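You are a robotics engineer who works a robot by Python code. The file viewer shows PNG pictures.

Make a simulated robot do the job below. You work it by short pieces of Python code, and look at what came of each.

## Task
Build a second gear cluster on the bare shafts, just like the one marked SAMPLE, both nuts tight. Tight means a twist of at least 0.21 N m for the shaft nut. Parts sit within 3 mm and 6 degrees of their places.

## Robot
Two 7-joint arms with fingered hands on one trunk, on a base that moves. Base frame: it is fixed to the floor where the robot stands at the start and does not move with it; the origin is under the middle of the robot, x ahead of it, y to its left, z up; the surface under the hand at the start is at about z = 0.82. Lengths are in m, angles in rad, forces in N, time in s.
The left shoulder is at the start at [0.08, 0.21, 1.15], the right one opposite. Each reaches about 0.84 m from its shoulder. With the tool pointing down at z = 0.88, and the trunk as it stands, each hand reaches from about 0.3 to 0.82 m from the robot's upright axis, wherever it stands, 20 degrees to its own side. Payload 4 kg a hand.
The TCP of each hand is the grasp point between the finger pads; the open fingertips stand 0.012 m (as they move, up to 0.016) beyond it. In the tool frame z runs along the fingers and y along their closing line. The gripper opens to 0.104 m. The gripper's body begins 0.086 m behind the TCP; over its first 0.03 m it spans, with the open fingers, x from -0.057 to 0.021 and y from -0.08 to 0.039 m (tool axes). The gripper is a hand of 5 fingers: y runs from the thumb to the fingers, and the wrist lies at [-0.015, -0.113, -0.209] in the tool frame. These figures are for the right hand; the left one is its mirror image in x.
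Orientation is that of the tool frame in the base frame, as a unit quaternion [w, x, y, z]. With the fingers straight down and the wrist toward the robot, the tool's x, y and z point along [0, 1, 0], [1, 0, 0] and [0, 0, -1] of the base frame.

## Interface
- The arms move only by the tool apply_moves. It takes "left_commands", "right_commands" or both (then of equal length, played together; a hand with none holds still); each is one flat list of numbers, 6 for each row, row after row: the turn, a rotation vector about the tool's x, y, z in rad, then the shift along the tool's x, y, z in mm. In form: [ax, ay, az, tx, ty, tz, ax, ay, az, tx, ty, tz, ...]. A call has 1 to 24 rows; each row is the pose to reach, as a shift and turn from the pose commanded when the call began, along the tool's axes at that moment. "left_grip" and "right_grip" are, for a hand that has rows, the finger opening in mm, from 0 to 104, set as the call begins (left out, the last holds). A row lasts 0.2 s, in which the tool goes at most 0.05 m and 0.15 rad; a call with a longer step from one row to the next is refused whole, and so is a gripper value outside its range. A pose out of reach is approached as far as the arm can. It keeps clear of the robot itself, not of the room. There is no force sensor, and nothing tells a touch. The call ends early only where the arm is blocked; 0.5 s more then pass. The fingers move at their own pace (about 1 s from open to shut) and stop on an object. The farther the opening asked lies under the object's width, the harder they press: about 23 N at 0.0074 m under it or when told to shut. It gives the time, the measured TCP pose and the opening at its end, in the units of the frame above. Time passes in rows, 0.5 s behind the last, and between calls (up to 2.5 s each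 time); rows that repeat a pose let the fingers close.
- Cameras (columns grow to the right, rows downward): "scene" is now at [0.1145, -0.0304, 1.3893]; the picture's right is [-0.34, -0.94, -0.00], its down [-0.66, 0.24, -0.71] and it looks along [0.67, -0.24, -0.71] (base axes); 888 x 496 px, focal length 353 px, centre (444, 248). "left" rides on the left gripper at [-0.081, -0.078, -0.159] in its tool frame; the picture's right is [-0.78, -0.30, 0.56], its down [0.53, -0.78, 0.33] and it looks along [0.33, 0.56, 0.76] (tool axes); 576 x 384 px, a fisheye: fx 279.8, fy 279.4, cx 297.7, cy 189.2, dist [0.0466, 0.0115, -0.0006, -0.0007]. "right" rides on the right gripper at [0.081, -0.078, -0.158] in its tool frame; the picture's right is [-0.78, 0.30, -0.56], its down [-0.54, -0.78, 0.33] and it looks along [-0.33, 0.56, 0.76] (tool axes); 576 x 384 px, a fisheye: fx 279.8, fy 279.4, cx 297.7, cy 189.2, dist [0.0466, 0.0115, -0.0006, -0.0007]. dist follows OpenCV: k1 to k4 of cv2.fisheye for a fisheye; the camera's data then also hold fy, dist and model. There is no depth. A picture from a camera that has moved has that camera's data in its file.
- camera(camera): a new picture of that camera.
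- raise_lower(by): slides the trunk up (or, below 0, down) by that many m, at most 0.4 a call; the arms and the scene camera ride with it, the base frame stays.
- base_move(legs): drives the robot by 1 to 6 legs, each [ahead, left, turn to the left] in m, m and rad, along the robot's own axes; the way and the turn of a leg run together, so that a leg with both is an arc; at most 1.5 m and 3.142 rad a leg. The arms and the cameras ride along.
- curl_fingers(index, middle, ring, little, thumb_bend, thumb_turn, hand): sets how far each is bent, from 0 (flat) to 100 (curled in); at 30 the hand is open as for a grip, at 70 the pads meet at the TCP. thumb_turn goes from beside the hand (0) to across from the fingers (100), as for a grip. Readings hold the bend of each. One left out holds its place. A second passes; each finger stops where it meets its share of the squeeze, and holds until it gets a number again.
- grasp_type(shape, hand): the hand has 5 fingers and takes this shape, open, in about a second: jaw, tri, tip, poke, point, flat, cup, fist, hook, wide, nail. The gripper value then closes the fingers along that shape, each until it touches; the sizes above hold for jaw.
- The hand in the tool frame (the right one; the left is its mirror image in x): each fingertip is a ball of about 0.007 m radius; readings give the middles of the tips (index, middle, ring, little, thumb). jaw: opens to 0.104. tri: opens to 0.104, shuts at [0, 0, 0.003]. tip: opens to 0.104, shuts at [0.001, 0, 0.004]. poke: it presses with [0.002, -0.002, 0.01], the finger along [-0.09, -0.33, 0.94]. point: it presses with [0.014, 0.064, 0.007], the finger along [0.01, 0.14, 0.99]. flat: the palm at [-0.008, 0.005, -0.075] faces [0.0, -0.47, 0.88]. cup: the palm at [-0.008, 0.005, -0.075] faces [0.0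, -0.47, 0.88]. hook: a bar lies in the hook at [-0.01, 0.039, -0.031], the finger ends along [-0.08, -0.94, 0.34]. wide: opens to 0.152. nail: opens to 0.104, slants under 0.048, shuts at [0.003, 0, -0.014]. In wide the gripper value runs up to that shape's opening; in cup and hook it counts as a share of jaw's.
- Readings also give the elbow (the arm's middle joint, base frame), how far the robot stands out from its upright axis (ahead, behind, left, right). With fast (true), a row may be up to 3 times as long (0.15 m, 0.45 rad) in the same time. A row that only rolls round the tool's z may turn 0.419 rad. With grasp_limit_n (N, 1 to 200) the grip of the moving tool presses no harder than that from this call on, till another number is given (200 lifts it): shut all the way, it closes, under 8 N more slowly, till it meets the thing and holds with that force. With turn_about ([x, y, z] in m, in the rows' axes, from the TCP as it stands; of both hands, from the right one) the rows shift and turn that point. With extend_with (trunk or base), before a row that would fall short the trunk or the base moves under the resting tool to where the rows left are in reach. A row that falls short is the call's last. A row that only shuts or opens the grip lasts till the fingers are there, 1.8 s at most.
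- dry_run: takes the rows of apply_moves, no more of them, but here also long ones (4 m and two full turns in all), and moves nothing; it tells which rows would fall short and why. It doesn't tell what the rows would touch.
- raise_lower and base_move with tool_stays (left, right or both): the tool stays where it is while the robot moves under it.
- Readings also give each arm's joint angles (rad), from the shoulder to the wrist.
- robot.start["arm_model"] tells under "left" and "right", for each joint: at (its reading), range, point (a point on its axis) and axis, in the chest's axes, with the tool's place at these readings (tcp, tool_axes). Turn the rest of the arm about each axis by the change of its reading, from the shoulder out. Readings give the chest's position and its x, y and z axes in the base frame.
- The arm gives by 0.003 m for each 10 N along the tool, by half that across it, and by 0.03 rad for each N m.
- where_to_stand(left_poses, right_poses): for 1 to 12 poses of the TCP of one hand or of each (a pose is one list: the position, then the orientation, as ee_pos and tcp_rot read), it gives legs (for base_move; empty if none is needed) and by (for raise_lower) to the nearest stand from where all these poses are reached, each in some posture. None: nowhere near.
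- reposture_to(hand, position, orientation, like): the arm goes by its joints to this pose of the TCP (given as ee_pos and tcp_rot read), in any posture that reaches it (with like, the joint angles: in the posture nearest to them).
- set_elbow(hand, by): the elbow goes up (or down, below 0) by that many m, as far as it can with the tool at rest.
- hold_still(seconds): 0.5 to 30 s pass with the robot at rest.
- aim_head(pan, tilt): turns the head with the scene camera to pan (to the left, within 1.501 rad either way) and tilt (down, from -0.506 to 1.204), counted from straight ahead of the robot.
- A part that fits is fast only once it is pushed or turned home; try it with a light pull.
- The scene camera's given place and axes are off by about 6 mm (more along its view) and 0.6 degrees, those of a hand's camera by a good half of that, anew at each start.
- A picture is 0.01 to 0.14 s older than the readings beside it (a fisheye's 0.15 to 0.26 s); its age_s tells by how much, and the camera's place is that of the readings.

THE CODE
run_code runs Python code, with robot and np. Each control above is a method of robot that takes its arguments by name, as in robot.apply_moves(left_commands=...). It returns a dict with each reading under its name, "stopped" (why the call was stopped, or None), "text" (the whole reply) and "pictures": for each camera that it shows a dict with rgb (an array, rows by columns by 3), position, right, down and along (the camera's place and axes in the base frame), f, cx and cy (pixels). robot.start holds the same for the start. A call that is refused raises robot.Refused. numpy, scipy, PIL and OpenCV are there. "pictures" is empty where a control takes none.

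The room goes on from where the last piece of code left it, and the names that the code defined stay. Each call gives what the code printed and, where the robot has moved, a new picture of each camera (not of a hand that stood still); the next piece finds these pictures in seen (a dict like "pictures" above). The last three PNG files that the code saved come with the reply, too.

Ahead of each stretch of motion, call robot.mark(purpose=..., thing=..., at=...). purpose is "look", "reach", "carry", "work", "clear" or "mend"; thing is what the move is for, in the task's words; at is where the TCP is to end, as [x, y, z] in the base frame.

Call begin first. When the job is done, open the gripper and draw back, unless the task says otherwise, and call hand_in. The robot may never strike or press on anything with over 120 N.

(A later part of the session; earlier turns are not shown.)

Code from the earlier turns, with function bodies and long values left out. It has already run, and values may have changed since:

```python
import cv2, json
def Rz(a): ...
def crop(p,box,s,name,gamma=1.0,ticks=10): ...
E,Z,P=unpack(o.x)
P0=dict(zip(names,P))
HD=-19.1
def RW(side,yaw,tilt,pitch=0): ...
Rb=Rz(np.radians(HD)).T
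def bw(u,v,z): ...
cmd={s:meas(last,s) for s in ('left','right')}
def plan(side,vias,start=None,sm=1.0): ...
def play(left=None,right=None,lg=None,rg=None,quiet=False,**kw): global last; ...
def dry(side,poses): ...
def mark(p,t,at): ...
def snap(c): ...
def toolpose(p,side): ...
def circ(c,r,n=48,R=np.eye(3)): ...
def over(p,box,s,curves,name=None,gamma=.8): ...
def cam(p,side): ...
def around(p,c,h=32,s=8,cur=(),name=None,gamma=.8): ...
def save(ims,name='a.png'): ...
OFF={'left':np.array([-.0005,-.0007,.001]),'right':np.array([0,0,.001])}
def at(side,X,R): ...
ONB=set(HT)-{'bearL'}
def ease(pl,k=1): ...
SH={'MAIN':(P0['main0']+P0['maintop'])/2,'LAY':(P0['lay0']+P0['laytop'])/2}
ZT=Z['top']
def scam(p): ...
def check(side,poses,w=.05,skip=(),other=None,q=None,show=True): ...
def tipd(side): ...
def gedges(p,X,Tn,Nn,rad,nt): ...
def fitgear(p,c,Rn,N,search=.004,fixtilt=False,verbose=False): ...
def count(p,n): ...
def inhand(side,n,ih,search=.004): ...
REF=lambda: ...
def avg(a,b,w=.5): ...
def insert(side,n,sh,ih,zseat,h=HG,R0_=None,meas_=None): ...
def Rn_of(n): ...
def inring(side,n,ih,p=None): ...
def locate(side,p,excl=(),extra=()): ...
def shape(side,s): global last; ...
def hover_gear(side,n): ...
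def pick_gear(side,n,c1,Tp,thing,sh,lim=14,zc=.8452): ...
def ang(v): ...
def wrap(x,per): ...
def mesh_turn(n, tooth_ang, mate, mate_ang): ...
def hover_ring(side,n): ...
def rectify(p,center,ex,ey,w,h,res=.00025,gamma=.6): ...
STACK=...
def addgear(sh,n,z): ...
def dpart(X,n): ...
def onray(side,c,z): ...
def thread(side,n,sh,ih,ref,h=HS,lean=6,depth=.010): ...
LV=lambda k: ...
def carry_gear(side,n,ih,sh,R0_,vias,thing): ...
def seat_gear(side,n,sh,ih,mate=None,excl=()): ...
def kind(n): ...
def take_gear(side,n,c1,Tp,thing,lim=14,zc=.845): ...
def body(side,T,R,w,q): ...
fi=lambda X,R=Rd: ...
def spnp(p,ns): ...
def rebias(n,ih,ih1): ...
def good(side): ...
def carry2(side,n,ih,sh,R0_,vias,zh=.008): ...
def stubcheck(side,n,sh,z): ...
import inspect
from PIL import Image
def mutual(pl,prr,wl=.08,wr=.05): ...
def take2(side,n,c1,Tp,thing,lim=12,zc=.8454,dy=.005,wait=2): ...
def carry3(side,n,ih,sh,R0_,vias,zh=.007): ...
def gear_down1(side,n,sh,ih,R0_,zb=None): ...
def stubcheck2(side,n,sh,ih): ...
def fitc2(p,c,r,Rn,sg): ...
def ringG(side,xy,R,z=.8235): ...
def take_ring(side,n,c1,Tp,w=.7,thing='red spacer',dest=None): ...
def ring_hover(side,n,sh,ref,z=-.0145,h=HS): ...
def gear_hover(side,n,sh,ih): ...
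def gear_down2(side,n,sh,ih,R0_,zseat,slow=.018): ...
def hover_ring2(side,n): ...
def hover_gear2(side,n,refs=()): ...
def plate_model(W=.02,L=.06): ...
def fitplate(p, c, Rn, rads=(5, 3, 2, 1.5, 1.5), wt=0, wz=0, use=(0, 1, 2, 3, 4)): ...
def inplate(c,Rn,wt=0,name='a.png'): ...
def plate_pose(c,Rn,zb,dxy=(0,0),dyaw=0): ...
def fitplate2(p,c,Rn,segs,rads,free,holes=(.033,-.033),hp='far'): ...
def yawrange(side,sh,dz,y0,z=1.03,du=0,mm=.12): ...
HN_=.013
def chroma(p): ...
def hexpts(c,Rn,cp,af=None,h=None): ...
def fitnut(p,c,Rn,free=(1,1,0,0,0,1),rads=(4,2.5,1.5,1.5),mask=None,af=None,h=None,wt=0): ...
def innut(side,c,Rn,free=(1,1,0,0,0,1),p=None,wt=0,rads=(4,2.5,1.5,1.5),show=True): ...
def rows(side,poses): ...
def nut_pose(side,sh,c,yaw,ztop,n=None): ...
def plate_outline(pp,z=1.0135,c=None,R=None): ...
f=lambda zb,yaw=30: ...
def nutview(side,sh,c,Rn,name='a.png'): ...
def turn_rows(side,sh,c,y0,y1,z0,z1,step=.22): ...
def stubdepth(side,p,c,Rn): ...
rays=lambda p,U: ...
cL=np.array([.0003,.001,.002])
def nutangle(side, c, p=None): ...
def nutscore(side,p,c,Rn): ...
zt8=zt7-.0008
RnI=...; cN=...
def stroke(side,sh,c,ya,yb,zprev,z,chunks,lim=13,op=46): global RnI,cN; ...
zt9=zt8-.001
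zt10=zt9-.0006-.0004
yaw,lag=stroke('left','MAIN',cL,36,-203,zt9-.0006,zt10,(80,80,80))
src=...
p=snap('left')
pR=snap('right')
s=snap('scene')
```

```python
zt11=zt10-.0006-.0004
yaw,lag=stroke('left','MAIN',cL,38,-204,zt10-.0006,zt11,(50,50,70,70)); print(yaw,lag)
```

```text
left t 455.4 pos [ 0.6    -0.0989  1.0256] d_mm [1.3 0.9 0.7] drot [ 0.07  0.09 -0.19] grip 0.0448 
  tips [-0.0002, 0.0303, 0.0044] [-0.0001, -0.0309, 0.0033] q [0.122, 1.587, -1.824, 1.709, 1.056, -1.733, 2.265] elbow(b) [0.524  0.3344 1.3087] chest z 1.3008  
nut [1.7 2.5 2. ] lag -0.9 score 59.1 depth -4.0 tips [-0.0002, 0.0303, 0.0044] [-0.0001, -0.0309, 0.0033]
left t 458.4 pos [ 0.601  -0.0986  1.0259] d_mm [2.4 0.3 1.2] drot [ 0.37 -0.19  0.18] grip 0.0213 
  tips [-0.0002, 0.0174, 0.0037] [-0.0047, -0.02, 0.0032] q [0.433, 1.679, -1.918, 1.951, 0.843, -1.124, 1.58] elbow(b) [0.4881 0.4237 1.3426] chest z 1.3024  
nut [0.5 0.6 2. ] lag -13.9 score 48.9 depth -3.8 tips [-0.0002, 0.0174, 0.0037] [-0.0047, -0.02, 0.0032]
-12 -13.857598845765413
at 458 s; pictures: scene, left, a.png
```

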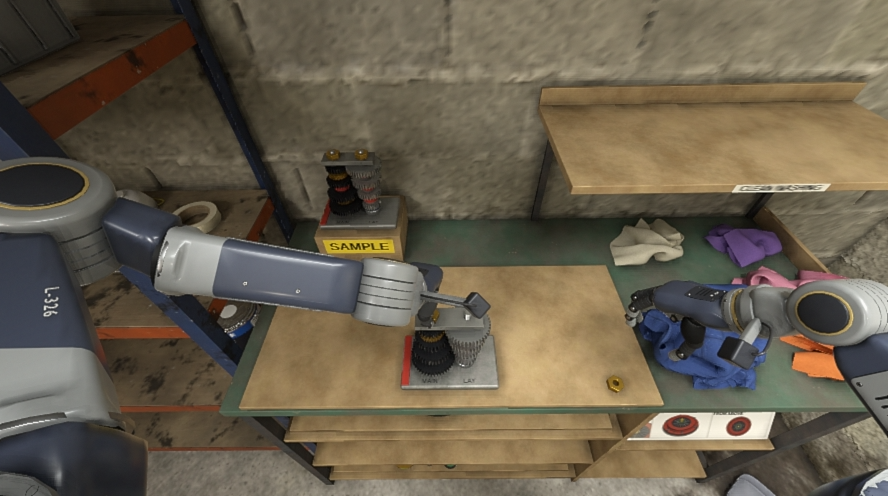

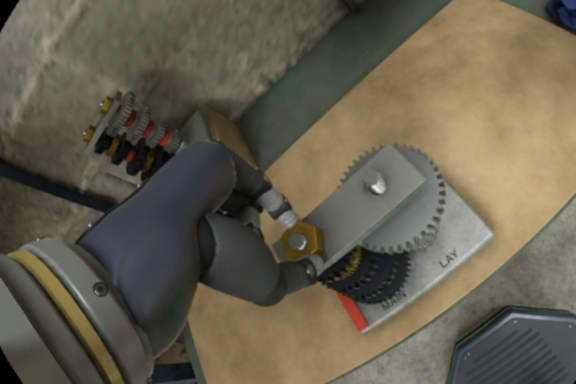

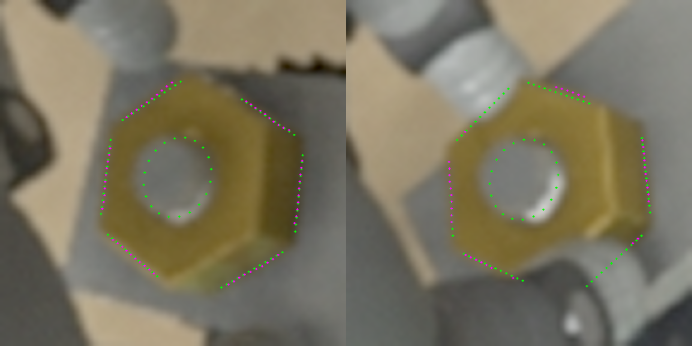

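```python
zt12=cmd['left'][0][2]-OFF['left'][2]-cL[2]
def tighten(side,sh,c,y0,y1,z,lim,pre=2):
    global cN,RnI
    pl=[nut_pose(side,sh,c,y0,z)]*pre+turn_rows(side,sh,c,y0,y1,z,z,step=.07)
    r=play(**{side:ease(pl,1),side[0]+'g':0},grasp_limit_n=lim)
    lag,cN,RnI,im=nutangle(side,cN); print('nut angle (mod 60)',round((y1-lag)%60,1),'bend',r[side+'_bend']); save([im]); return lag
lag=tighten('left','MAIN',cL,-12,-24,zt12,20)
```

```text
left t 460.2 pos [ 0.601  -0.0984  1.0259] d_mm [2.3 0.3 1.2] drot [ 0.03 -0.36  0.64] grip 0.0198 
  tips [-0.0002, 0.0174, 0.0037] [-0.0061, -0.019, 0.0025] q [0.508, 1.714, -1.939, 1.96, 0.866, -0.93, 1.375] elbow(b) [0.4766 0.4369 1.3533] chest z 1.3011  
nut [-0.3  1.3  2. ] lag -23.4 score 40.7 depth -3.4 tips [-0.0002, 0.0174, 0.0037] [-0.0061, -0.019, 0.0025]
nut angle (mod 60) 59.4 bend [60.0, 100.0, 100.0, 100.0, 61.0, 99.0]
at 460 s; pictures: scene, left, a.png
```

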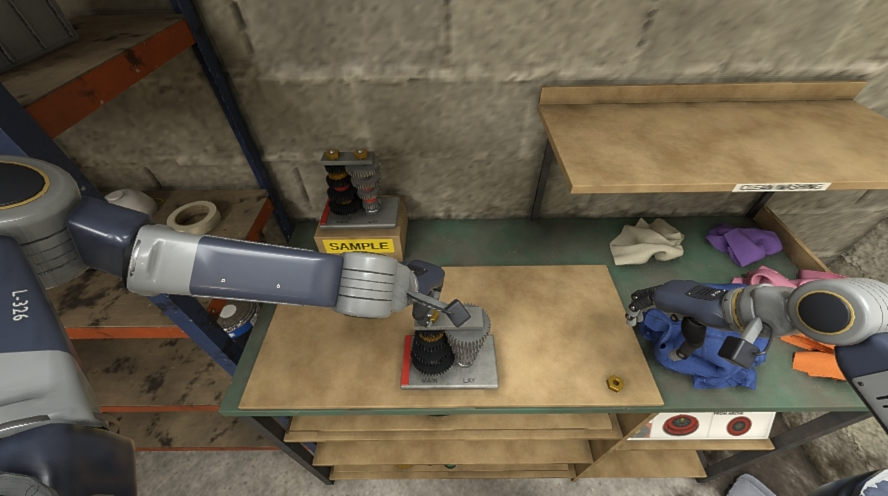

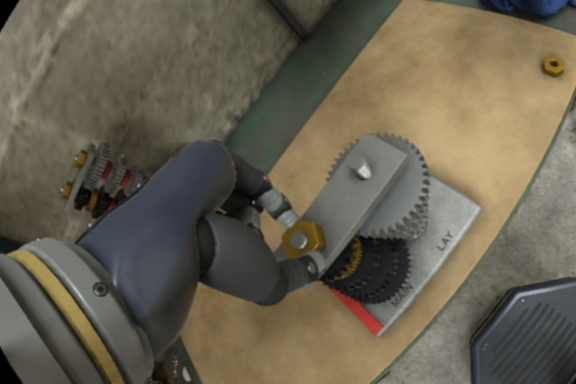

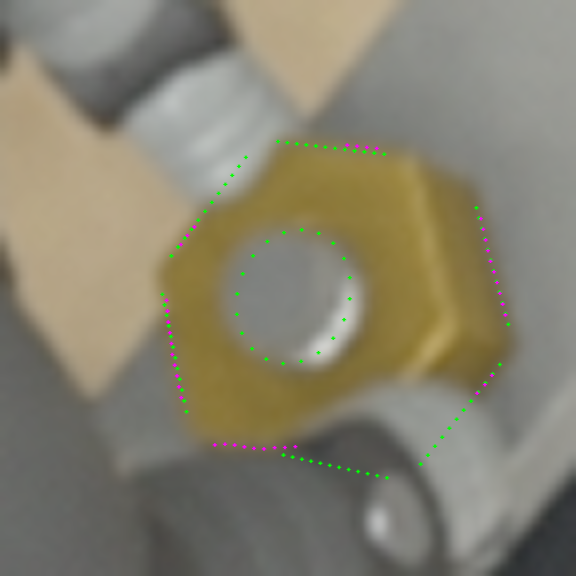

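```python
lag=tighten('left','MAIN',cL,-24,-32,zt12,22,pre=0)
```

```text
left t 461.0 pos [ 0.6004 -0.0997  1.0262] d_mm [ 1.7 -1.1  1.5] drot [ 0.08 -0.22  0.72] grip 0.0194 
  tips [-0.0002, 0.0174, 0.0037] [-0.0035, -0.0192, 0.0029] q [0.539, 1.731, -1.951, 1.943, 0.922, -0.805, 1.204] elbow(b) [0.4674 0.4456 1.3564] chest z 1.301  
nut [0.2 0.9 2. ] lag -24.5 score 40.9 depth -3.6 tips [-0.0002, 0.0174, 0.0037] [-0.0035, -0.0192, 0.0029]
nut angle (mod 60) 52.5 bend [61.0, 100.0, 100.0, 100.0, 61.0, 100.0]
at 461 s; pictures: scene, left, a.png
```

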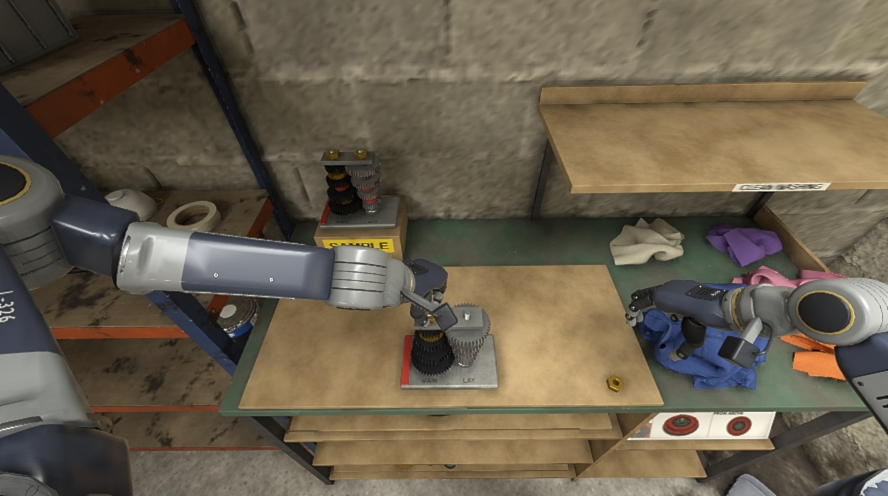

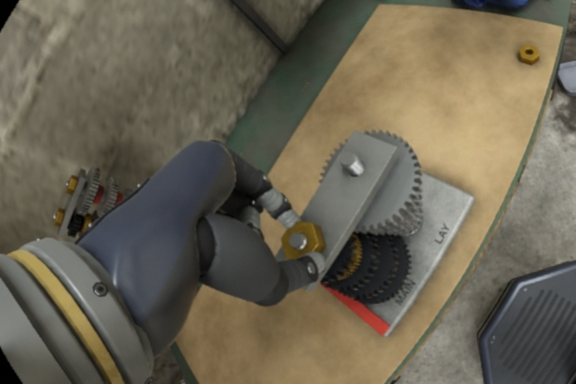

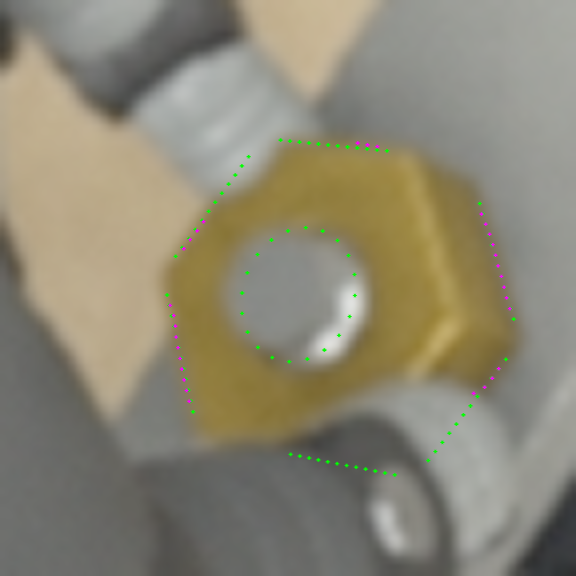

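```python
zt12+=.001
lag=tighten('left','MAIN',cL,-32,-47,zt12,22,pre=0)
```

```text
left t 462.9 pos [ 0.6005 -0.0984  1.0268] d_mm [ 1.6 -0.   1.1] drot [ 0.05 -0.22  1.28] grip 0.0192 
  tips [-0.0002, 0.0197, 0.0051] [-0.0032, -0.0194, 0.0026] q [0.571, 1.799, -2.016, 1.892, 1.131, -0.548, 0.827] elbow(b) [0.4606 0.4536 1.3771] chest z 1.3017  
nut [-0.1  0.8  2. ] lag -28.0 score 43.2 depth -3.8 tips [-0.0002, 0.0197, 0.0051] [-0.0032, -0.0194, 0.0026]
nut angle (mod 60) 41.0 bend [60.0, 100.0, 100.0, 100.0, 61.0, 100.0]
at 463 s; pictures: scene, left, a.png
```

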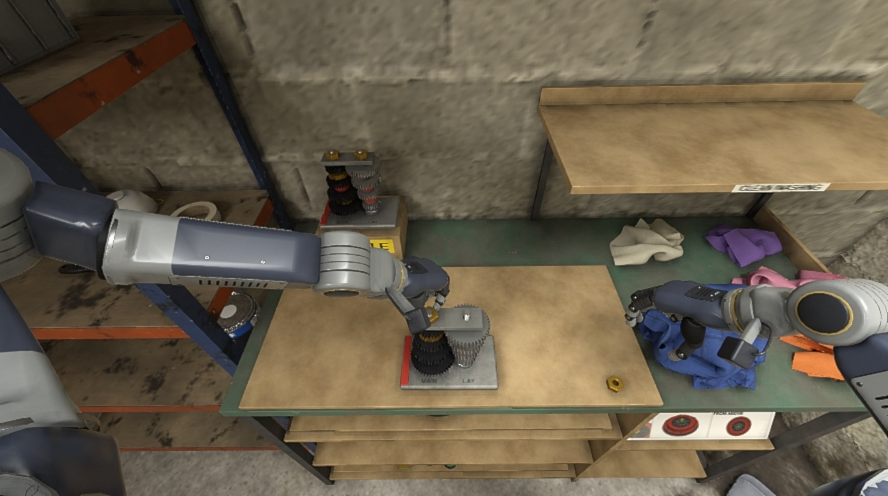

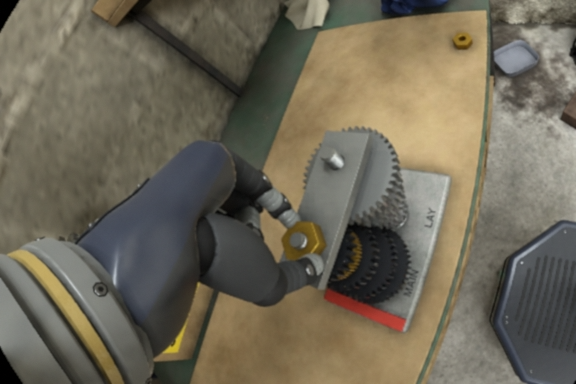

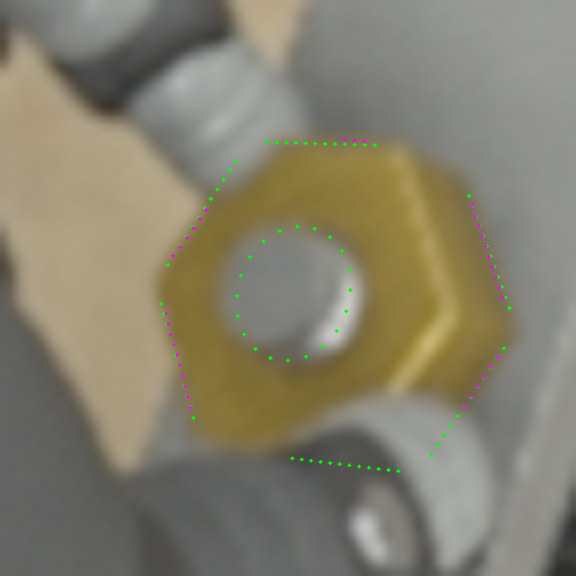

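```python
lag=tighten('left','MAIN',cL,-47,-62,zt12,22,pre=0)
```

```text
left t 464.2 pos [ 0.5905 -0.1013  1.026 ] d_mm [-8.6 -3.1  0.3] drot [-0.38  0.43  0.05] grip 0.0188 
  tips [-0.0021, 0.0139, 0.0042] [0.003, -0.0186, 0.0027] q [0.581, 1.827, -2.044, 1.817, 1.676, -0.407, 0.094] elbow(b) [0.4576 0.4546 1.3845] chest z 1.2992  
nut [8.8 2.2 2. ] lag 12.8 score 23.8 depth -4.2 tips [-0.0021, 0.0139, 0.0042] [0.003, -0.0186, 0.0027]
nut angle (mod 60) 45.2 bend [65.0, 100.0, 100.0, 100.0, 62.0, 100.0]
at 464 s; pictures: scene, left, a.png
```

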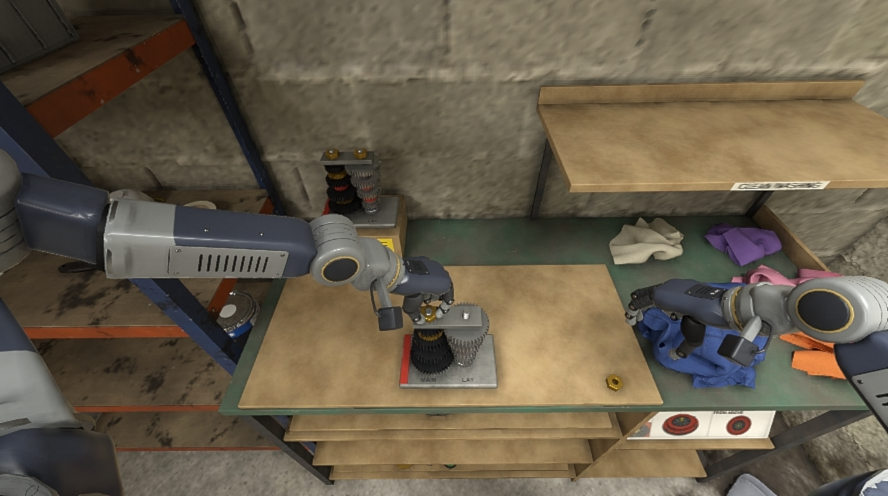

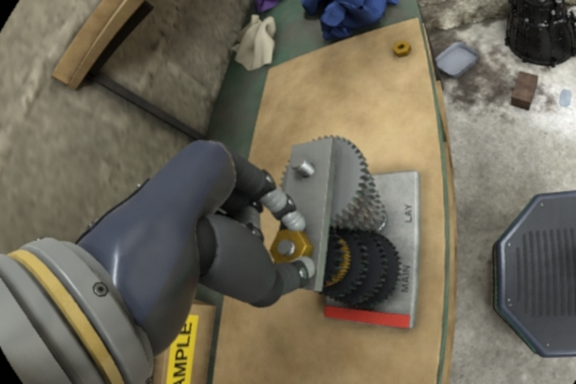

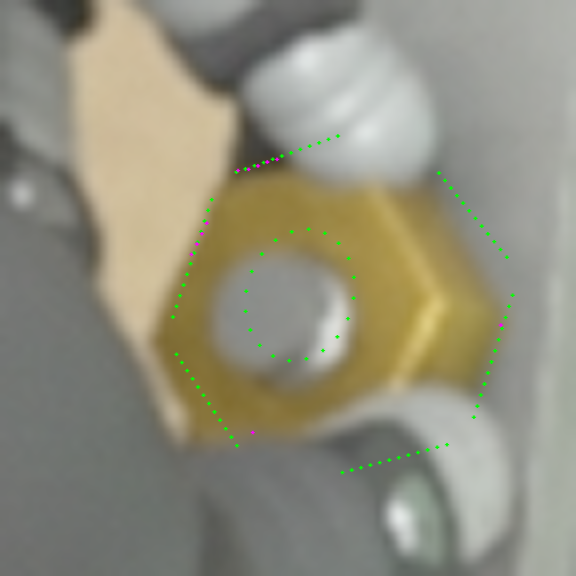

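```python
play(left=[cmd['left']]*2,lg=46)
lag,cN,RnI,im=nutangle('left',np.array([.001,.0015,.002])); print('nut angle (mod 60)',round((-62-lag)%60,1)); 
s=snap('scene'); save([im,crop(s,(400,280,500,350),8,None,gamma=.7)])
```

```text
left t 466.4 pos [ 0.5994 -0.0972  1.0255] d_mm [ 0.3  1.  -0.2] drot [-0.11 -0.12 -0.07] grip 0.0471 
  tips [0.0003, 0.0303, 0.0039] [0.0013, -0.0315, 0.0029] q [0.59, 1.82, -2.035, 1.801, 1.691, -0.422, 0.056] elbow(b) [0.4539 0.4553 1.3837] chest z 1.2989  
nut [2.2 2.4 2. ] lag 24.2 score 55.2 depth -3.6 tips [0.0003, 0.0303, 0.0039] [0.0013, -0.0315, 0.0029]
nut angle (mod 60) 33.8
at 466 s; pictures: scene, left, a.png
```

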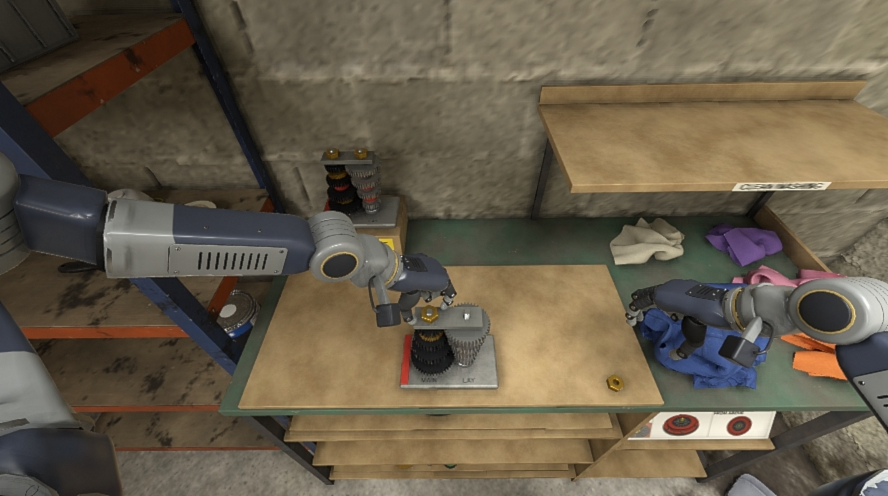

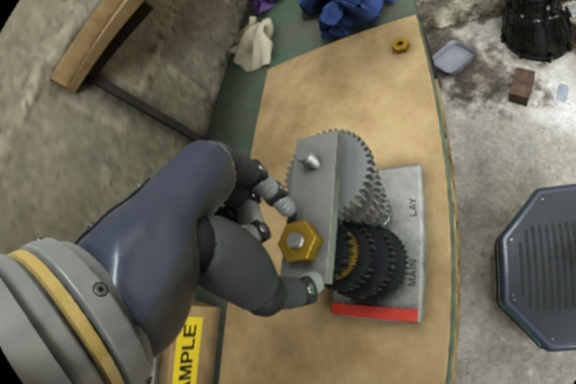

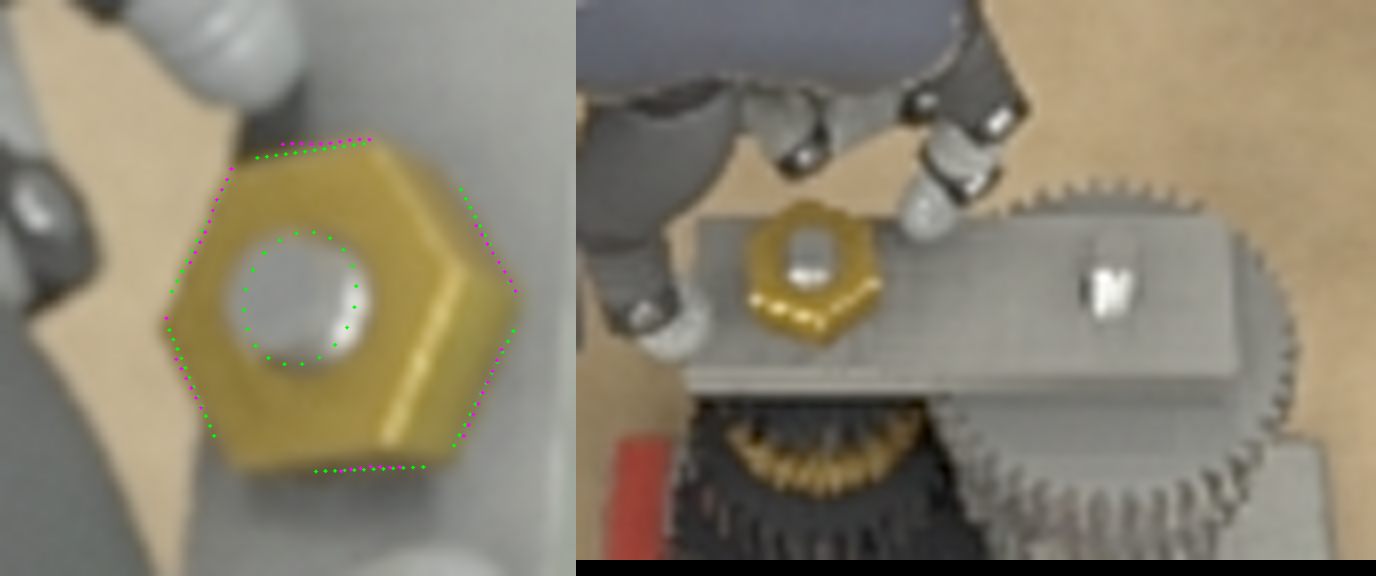

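```python
STACK['MAIN'].append((1.011,1.024,.016)); STACK['MAIN'][-2]=(1.001,1.0105,.034); STACK['LAY'][-1]=(1.001,1.0105,.034)
p=snap('right'); pr=cam(p,'right')
cNr,RnR,e,cur=fitnut(pr,np.r_[P0['nutR'],Z['nut']],Rz(np.radians(30+HD)),rads=(3,2,1.5)); yawR=np.degrees(ang(RnR[:,0]))-HD; print(cNr[:2]-P0['nutR'],yawR,e)
T,R=cmd['left']; Wl=(bw(.56,.36,1.07),RW('left',-30,0,0))
pll=plan('left',[(T+[0,0,.045],R,.025),(bw(.59,.2,1.085),RW('left',-50,0,0),.04),(Wl[0],Wl[1],.035)],sm=1.5)
RNr=RW('right',yawR,0,0); OFF['right']=np.array([.002,-.0012,.0003]); HNr=at('right',[*P0['nutR'],.866],RNr)
prr=plan('right',[(HNr+[0,0,.014],RNr,.035),(HNr,RNr,.008)],sm=1.5); prr=[cmd['right']]*max(0,len(pll)-len(prr)-2)+prr
check('left',pll[1:],.046); check('right',prr,.046,skip=('nutR',))
mark('reach','shaft nut',HNr); shape('right','tip')
play(left=pll,right=ease(prr,2),rg=42)
p=snap('right'); pr=cam(p,'right'); TpN,RpN=toolpose(p,'right'); print('off',cmd['right'][0]-TpN)
cNr,RnR,e,cur=fitnut(pr,np.r_[P0['nutR'],Z['nut']],RnR); yawR=np.degrees(ang(RnR[:,0]))-HD; print(cNr[:2]-P0['nutR'],yawR,e)
s=snap('scene'); save([around(pr,cNr,30,9,cur,gamma=.6),crop(s,(400,280,500,350),8,None,gamma=.7)])
```

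```text
[-0.0004 -0.0001] 29.742688776330994 (0.18, 60)
10 rows; ik err 0.0000 margin 0.33; MAINstack 22(r0 s0), MAIN 24(r0 s0)
9 rows; ik err 0.0000 margin 0.09; 
left t 472.1 pos [0.6467 0.156  1.0707] d_mm [-0.3 -0.9  0.7] drot [0.13 0.29 0.06] grip 0.0471 
  tips [0.0003, 0.0303, 0.0039] [0.0013, -0.0315, 0.0029] q [1.431, 0.873, -1.136, 2.023, 1.176, -1.555, -0.223] elbow(b) [0.2385 0.506  1.1003] chest z 1.2999  
right t 472.1 pos [ 0.4321 -0.43    0.8689] d_mm [-2.8  1.2 -0.4] drot [0.07 0.09 0.23] grip 0.0386 
  tips [-0.0002, 0.0277, 0.0043] [-0.0002, -0.0302, 0.0028] q [1.799, 0.843, -1.838, 1.672, 1.189, -0.892, -0.649] elbow(b) [ 0.1591 -0.3558  1.1007] chest z 1.2999  
off [ 0.0027 -0.0012  0.0016]
[-0.0001 -0.0004] 29.388896846929214 (0.16, 55)
at 472 s; pictures: scene, right, left, a.png
```

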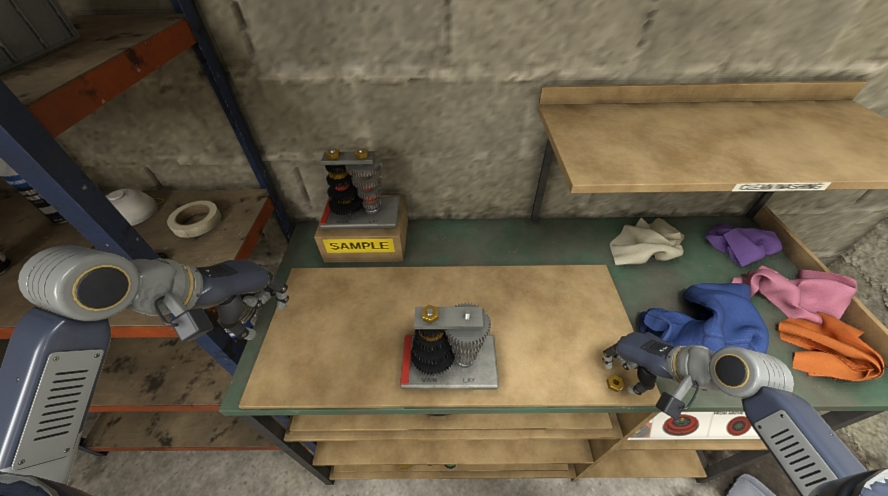

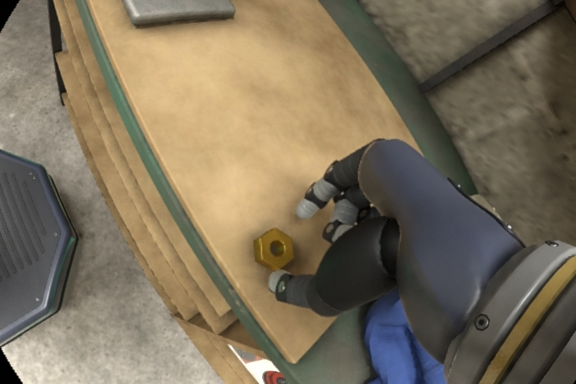

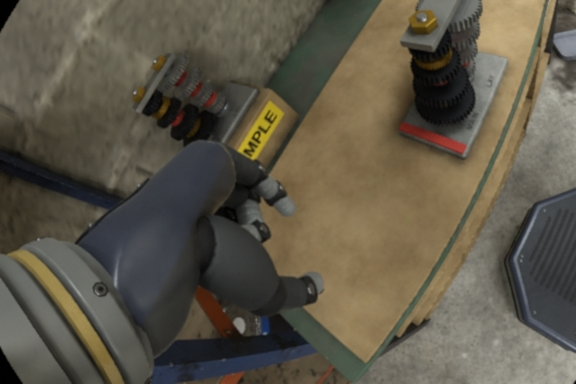

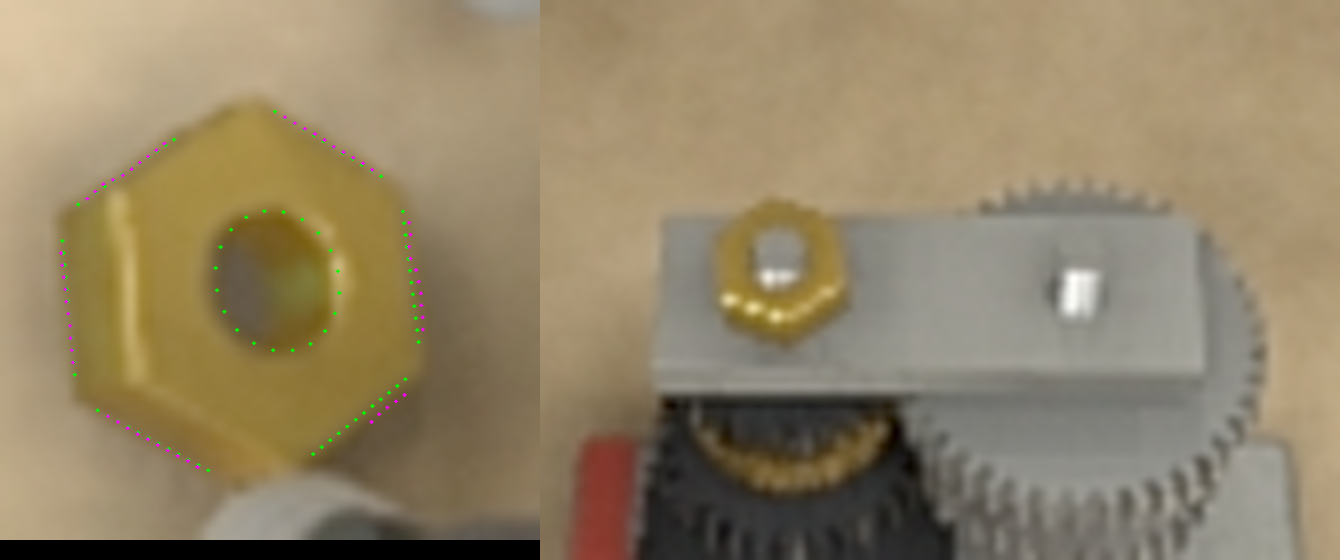

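```python
off=cmd['right'][0]-TpN; OFF['right']=np.r_[off[:2]*.7+OFF['right'][:2]*.3,.0008]
RNr=RW('right',yawR,0,0); GN=at('right',[*cNr[:2],.8398],RNr)+RNr[:,1]*.0005
mark('reach','shaft nut',GN)
play(right=plan('right',[(GN+[0,0,.008],RNr,.012),(GN,RNr,.005)]))
r=play(right=[cmd['right']]*4,rg=0,grasp_limit_n=9); print(tipd('right'),good('right'))
c0=RNr.T@(cNr-GN+OFF['right']); c0[2]=.0015; RnI=RNr.T@RnR
cN,RnI,im,p=innut('right',c0,RnI); c3,R3,im3,_=innut('right',cN,RnI,free=(1,1,0,1,1,1),p=p); ims=[im]
if .035<tipd('right')<.0415:
    ONB.discard('nutR'); mark('carry','shaft nut',[*SH['LAY'],1.035])
    play(right=ease(plan('right',[(GN+[0,0,.032],None,.008)]))); print(tipd('right'),good('right'))
    cN,RnI,im,p=innut('right',cN,RnI); c3,R3,im3,_=innut('right',cN,RnI,free=(1,1,0,1,1,1),p=p); ims.append(im)
save(ims)
```

```text
right t 473.3 pos [ 0.4333 -0.4307  0.8441] d_mm [-2.4  0.7  0.5] drot [0.07 0.09 0.17] grip 0.0386 
  tips [-0.0003, 0.0269, 0.0041] [-0.0002, -0.0302, 0.0028] q [1.799, 0.801, -1.864, 1.606, 1.178, -0.846, -0.695] elbow(b) [ 0.1624 -0.3523  1.0928] chest z 1.3  
right t 475.0 pos [ 0.4332 -0.4307  0.8441] d_mm [-2.5  0.7  0.5] drot [0.07 0.09 0.1 ] grip 0.0227 
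  tips [0.0015, 0.0186, 0.0032] [-0.0003, -0.0184, 0.0027] q [1.799, 0.801, -1.866, 1.606, 1.176, -0.846, -0.693] elbow(b) [ 0.1624 -0.3523  1.0928] chest z 1.2999  
0.037047132142717876 True
nut in hand [0.6 1.4 1.5] axis [0. 0.] flat vs pinch -0.9 (0.09, 26)
nut in hand [-3.1 -5.5  1.5] axis [-18.4 -31.9] flat vs pinch -24.3 (0.17, 31)
right t 476.4 pos [ 0.4334 -0.4303  0.8765] d_mm [-2.3  1.1  0.9] drot [0.07 0.09 0.1 ] grip 0.0232 
  tips [0.0015, 0.0186, 0.0032] [-0.0003, -0.0184, 0.0027] q [1.798, 0.845, -1.824, 1.689, 1.176, -0.909, -0.623] elbow(b) [ 0.1559 -0.3585  1.1062] chest z 1.2999  
0.037047132142717876 True
nut in hand [-0.1  1.2  1.5] axis [0. 0.] flat vs pinch -0.3 (0.19, 42)
nut in hand [0.2 0.7 1.5] axis [ 2.  -3.8] flat vs pinch -1.5 (0.08, 42)
at 476 s; pictures: scene, right, a.png
```

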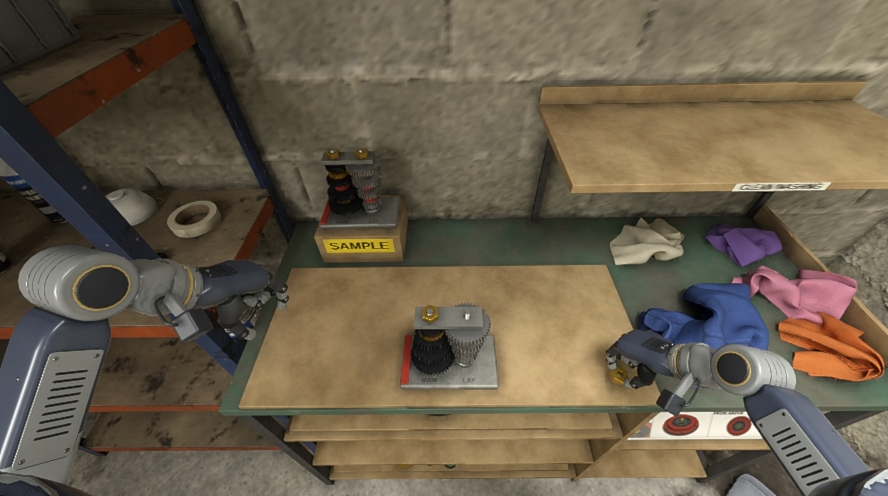

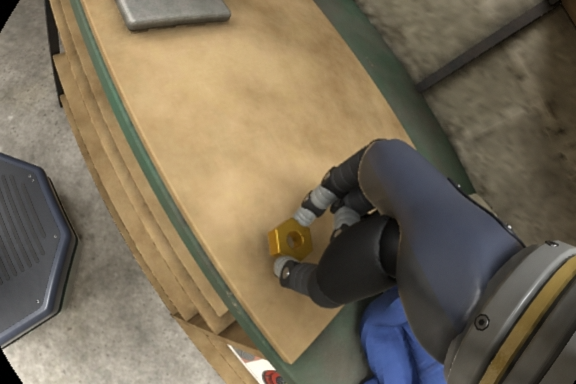

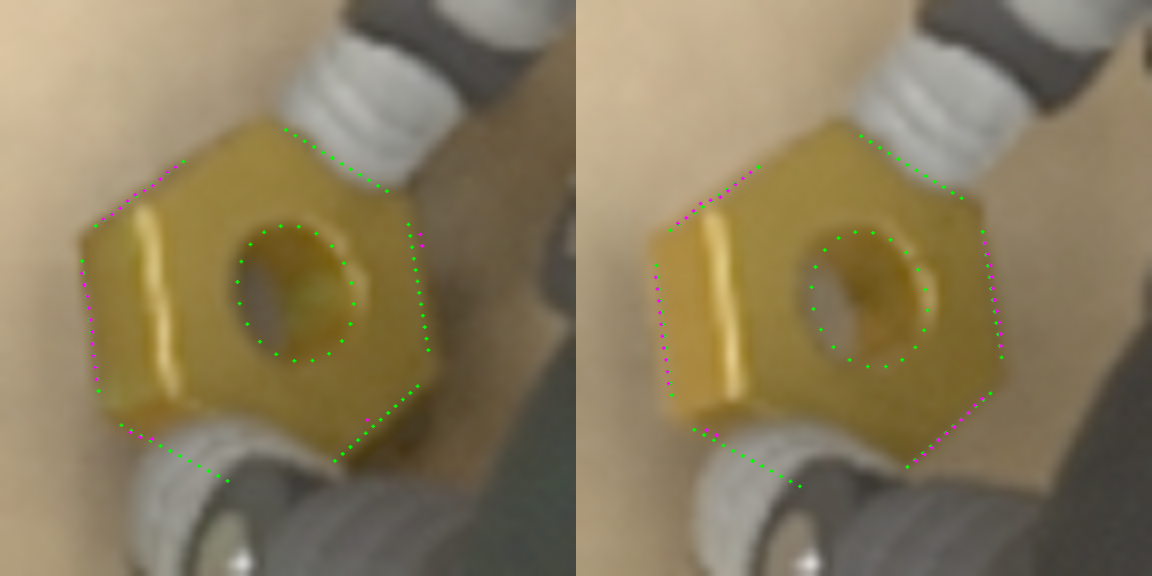

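```python
cRn=np.array([.0002,.001,.001]); OFF['right']=np.array([.0012,-.002,.0005]); G,Rg=cmd['right']
Y0=200; H,Rh=nut_pose('right','LAY',cRn,Y0,ZT+.006+HN_)
I3=np.eye(3); pp=plan('right',[(bw(.565,-.17,1.0),I3,.034),(H+bw(-.008,-.08,.018),I3,.028),(H+bw(0,-.012,.018),I3,.026),(H+[0,0,.011],I3,.018),(H,I3,.008)],start=(G,I3),sm=1.5)
n=len(pp); w=np.ones(n); w[0]=.5; w[-4:]=[.7,.3,0,0]; u=np.cumsum(w)/w.sum(); print(n,np.radians(Y0-yawR)/w.sum())
pl=[(t,RW('right',yawR+(Y0-yawR)*k,0,0)) for (t,_),k in zip(pp,u)]
check('right',pl,.025); print(np.round(np.array([Rb@t for t,_ in pl]),3)[5:])
dry('right',pl)
poses=pl[1::2]+[pl[-1]]+[nut_pose('right','LAY',cRn,y,1.028) for y in range(Y0-20,-61,-20)]
try: print(robot.dry_run(right_commands=rows('right',poses))['text'][:400])
except robot.Refused as e: print(e)
```

```text
17 0.2205722585541307
17 rows; ik err 0.0000 margin 0.02; LAY 12(r16 s0), LAYstack 24(r16 s4)
[[ 0.567 -0.162  1.003]
 [ 0.572 -0.139  1.016]
 [ 0.577 -0.117  1.028]
 [ 0.583 -0.094  1.04 ]
 [ 0.588 -0.071  1.052]
 [ 0.593 -0.048  1.062]
 [ 0.597 -0.024  1.065]
 [ 0.6    0.     1.065]
 [ 0.602  0.022  1.064]
 [ 0.602  0.034  1.057]
 [ 0.602  0.036  1.05 ]
 [ 0.602  0.036  1.047]]
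17 rows: every row is in reach
right fingertips at the last pose, as now bent (base frame): [[0.56, -0.163, 1.044], [0.581, -0.153, 1.107], [0.583, -0.137, 1.114], [0.585, -0.125, 1.119], [0.598, -0.162, 1.045]]
every row is in reach
right fingertips at the last pose, as now bent (base frame): [[0.582, -0.18, 1.026], [0.569, -0.161, 1.089], [0.552, -0.162, 1.096], [0.54, -0.162, 1.101], [0.574, -0.143, 1.027]]
at 476 s; pictures: scene
```

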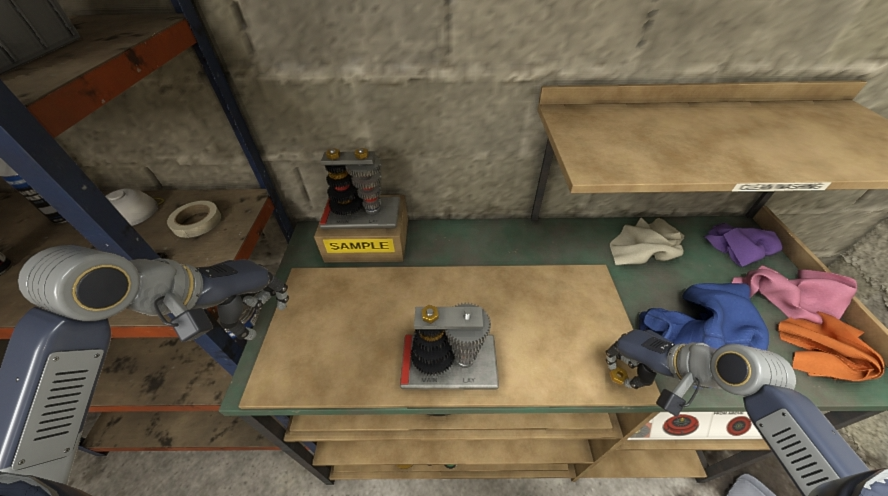

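```python
mark('carry','shaft nut',H)
try:
    play(right=ease(pl,2)); print(tipd('right'))
    cN,RnI,p=nutview('right','LAY',cRn,RnI,'b.png'); pr=cam(p,'right')
    over(pr,(160,150,400,360),5,[(pr,circ([*SH[k],ZT],.005,20),(0,255,255)) for k in SH]+[plate_outline(pr,1.0108)],'a.png',gamma=.6)
    s=scam(snap('scene')); over(s,(400,275,500,345),10,[(s,circ([*SH[k],ZT],.005,20),(0,255,255)) for k in SH]+[plate_outline(s,1.0108)],'c.png',gamma=.6)
except robot.Refused as e: print('refused',e)
```

```text
refused row 2 steps farther than a row can; nothing moved
at 476 s; pictures: scene
```

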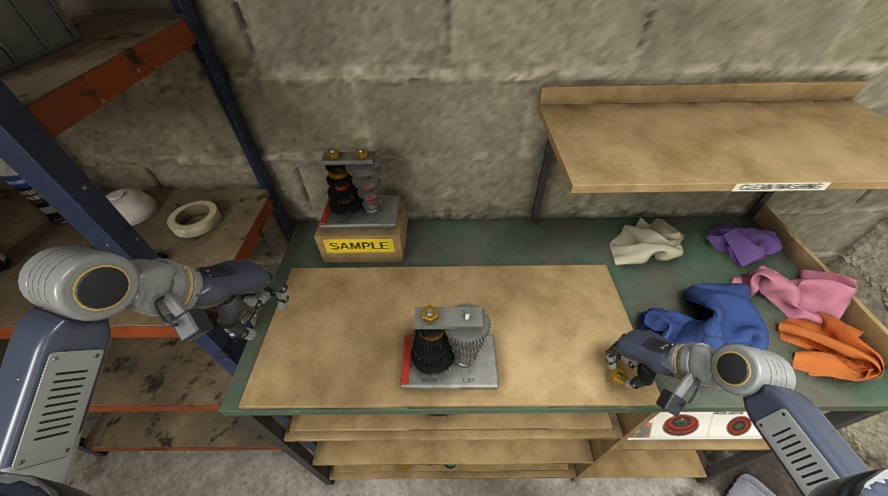

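```python
pp=plan('right',[(bw(.565,-.17,1.0),I3,.022),(H+bw(-.008,-.08,.018),I3,.017),(H+bw(0,-.012,.018),I3,.015),(H+[0,0,.011],I3,.011),(H,I3,.007)],start=(G,I3),sm=1.5)
n=len(pp); w=np.ones(n); w[0]=.7; w[-3:]=[.6,.1,0]; u=np.cumsum(w)/w.sum(); print(n,np.radians(Y0-yawR)/w.sum())
pl=[(t,RW('right',yawR+(Y0-yawR)*k,0,0)) for (t,_),k in zip(pp,u)]
assert np.radians(Y0-yawR)/w.sum()<.149
check('right',pl,.025)
play(right=ease(pl,0 if n>=24 else 24-n)); print(tipd('right'))
cN,RnI,p=nutview('right','LAY',cRn,RnI,'b.png'); pr=cam(p,'right')
over(pr,(160,150,400,360),5,[(pr,circ([*SH[k],ZT],.005,20),(0,255,255)) for k in SH]+[plate_outline(pr,1.0108)],'a.png',gamma=.6)
s=scam(snap('scene')); over(s,(400,275,500,345),10,[(s,circ([*SH[k],ZT],.005,20),(0,255,255)) for k in SH]+[plate_outline(s,1.0108)],'c.png',gamma=.6);
```

```text
25 0.132934173682177
25 rows; ik err 0.0000 margin 0.01; LAY 12(r24 s0), LAYstack 24(r24 s4)
right t 482.2 pos [ 0.5806 -0.161   1.0508] d_mm [-0.3  2.2  0.9] drot [-0.08  0.08 -0.25] grip 0.0229 
  tips [0.0015, 0.0186, 0.0032] [-0.0003, -0.0184, 0.0027] q [-0.012, 1.559, -1.723, 0.887, 2.007, -1.991, -2.534] elbow(b) [ 0.528  -0.1574  1.3008] chest z 1.3027  
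right t 482.8 pos [ 0.579  -0.163   1.0481] d_mm [-1.9  0.2  0.6] drot [-0.16  0.16 -0.25] grip 0.0229 
  tips [0.0015, 0.0186, 0.0032] [-0.0003, -0.0184, 0.0027] q [-0.01, 1.553, -1.723, 0.888, 2.002, -1.988, -2.536] elbow(b) [ 0.5293 -0.1577  1.2996] chest z 1.3027  
0.037047132142717876
nut in hand [0.4 0.8 1. ] axis [0. 0.] flat vs pinch -2.5 (0.25, 42)
off [2.6 0.5 0.1] nut top - stub top [-1.2 -2.7 19.4]
at 483 s; pictures: scene, right, b.png, a.png, c.png
```

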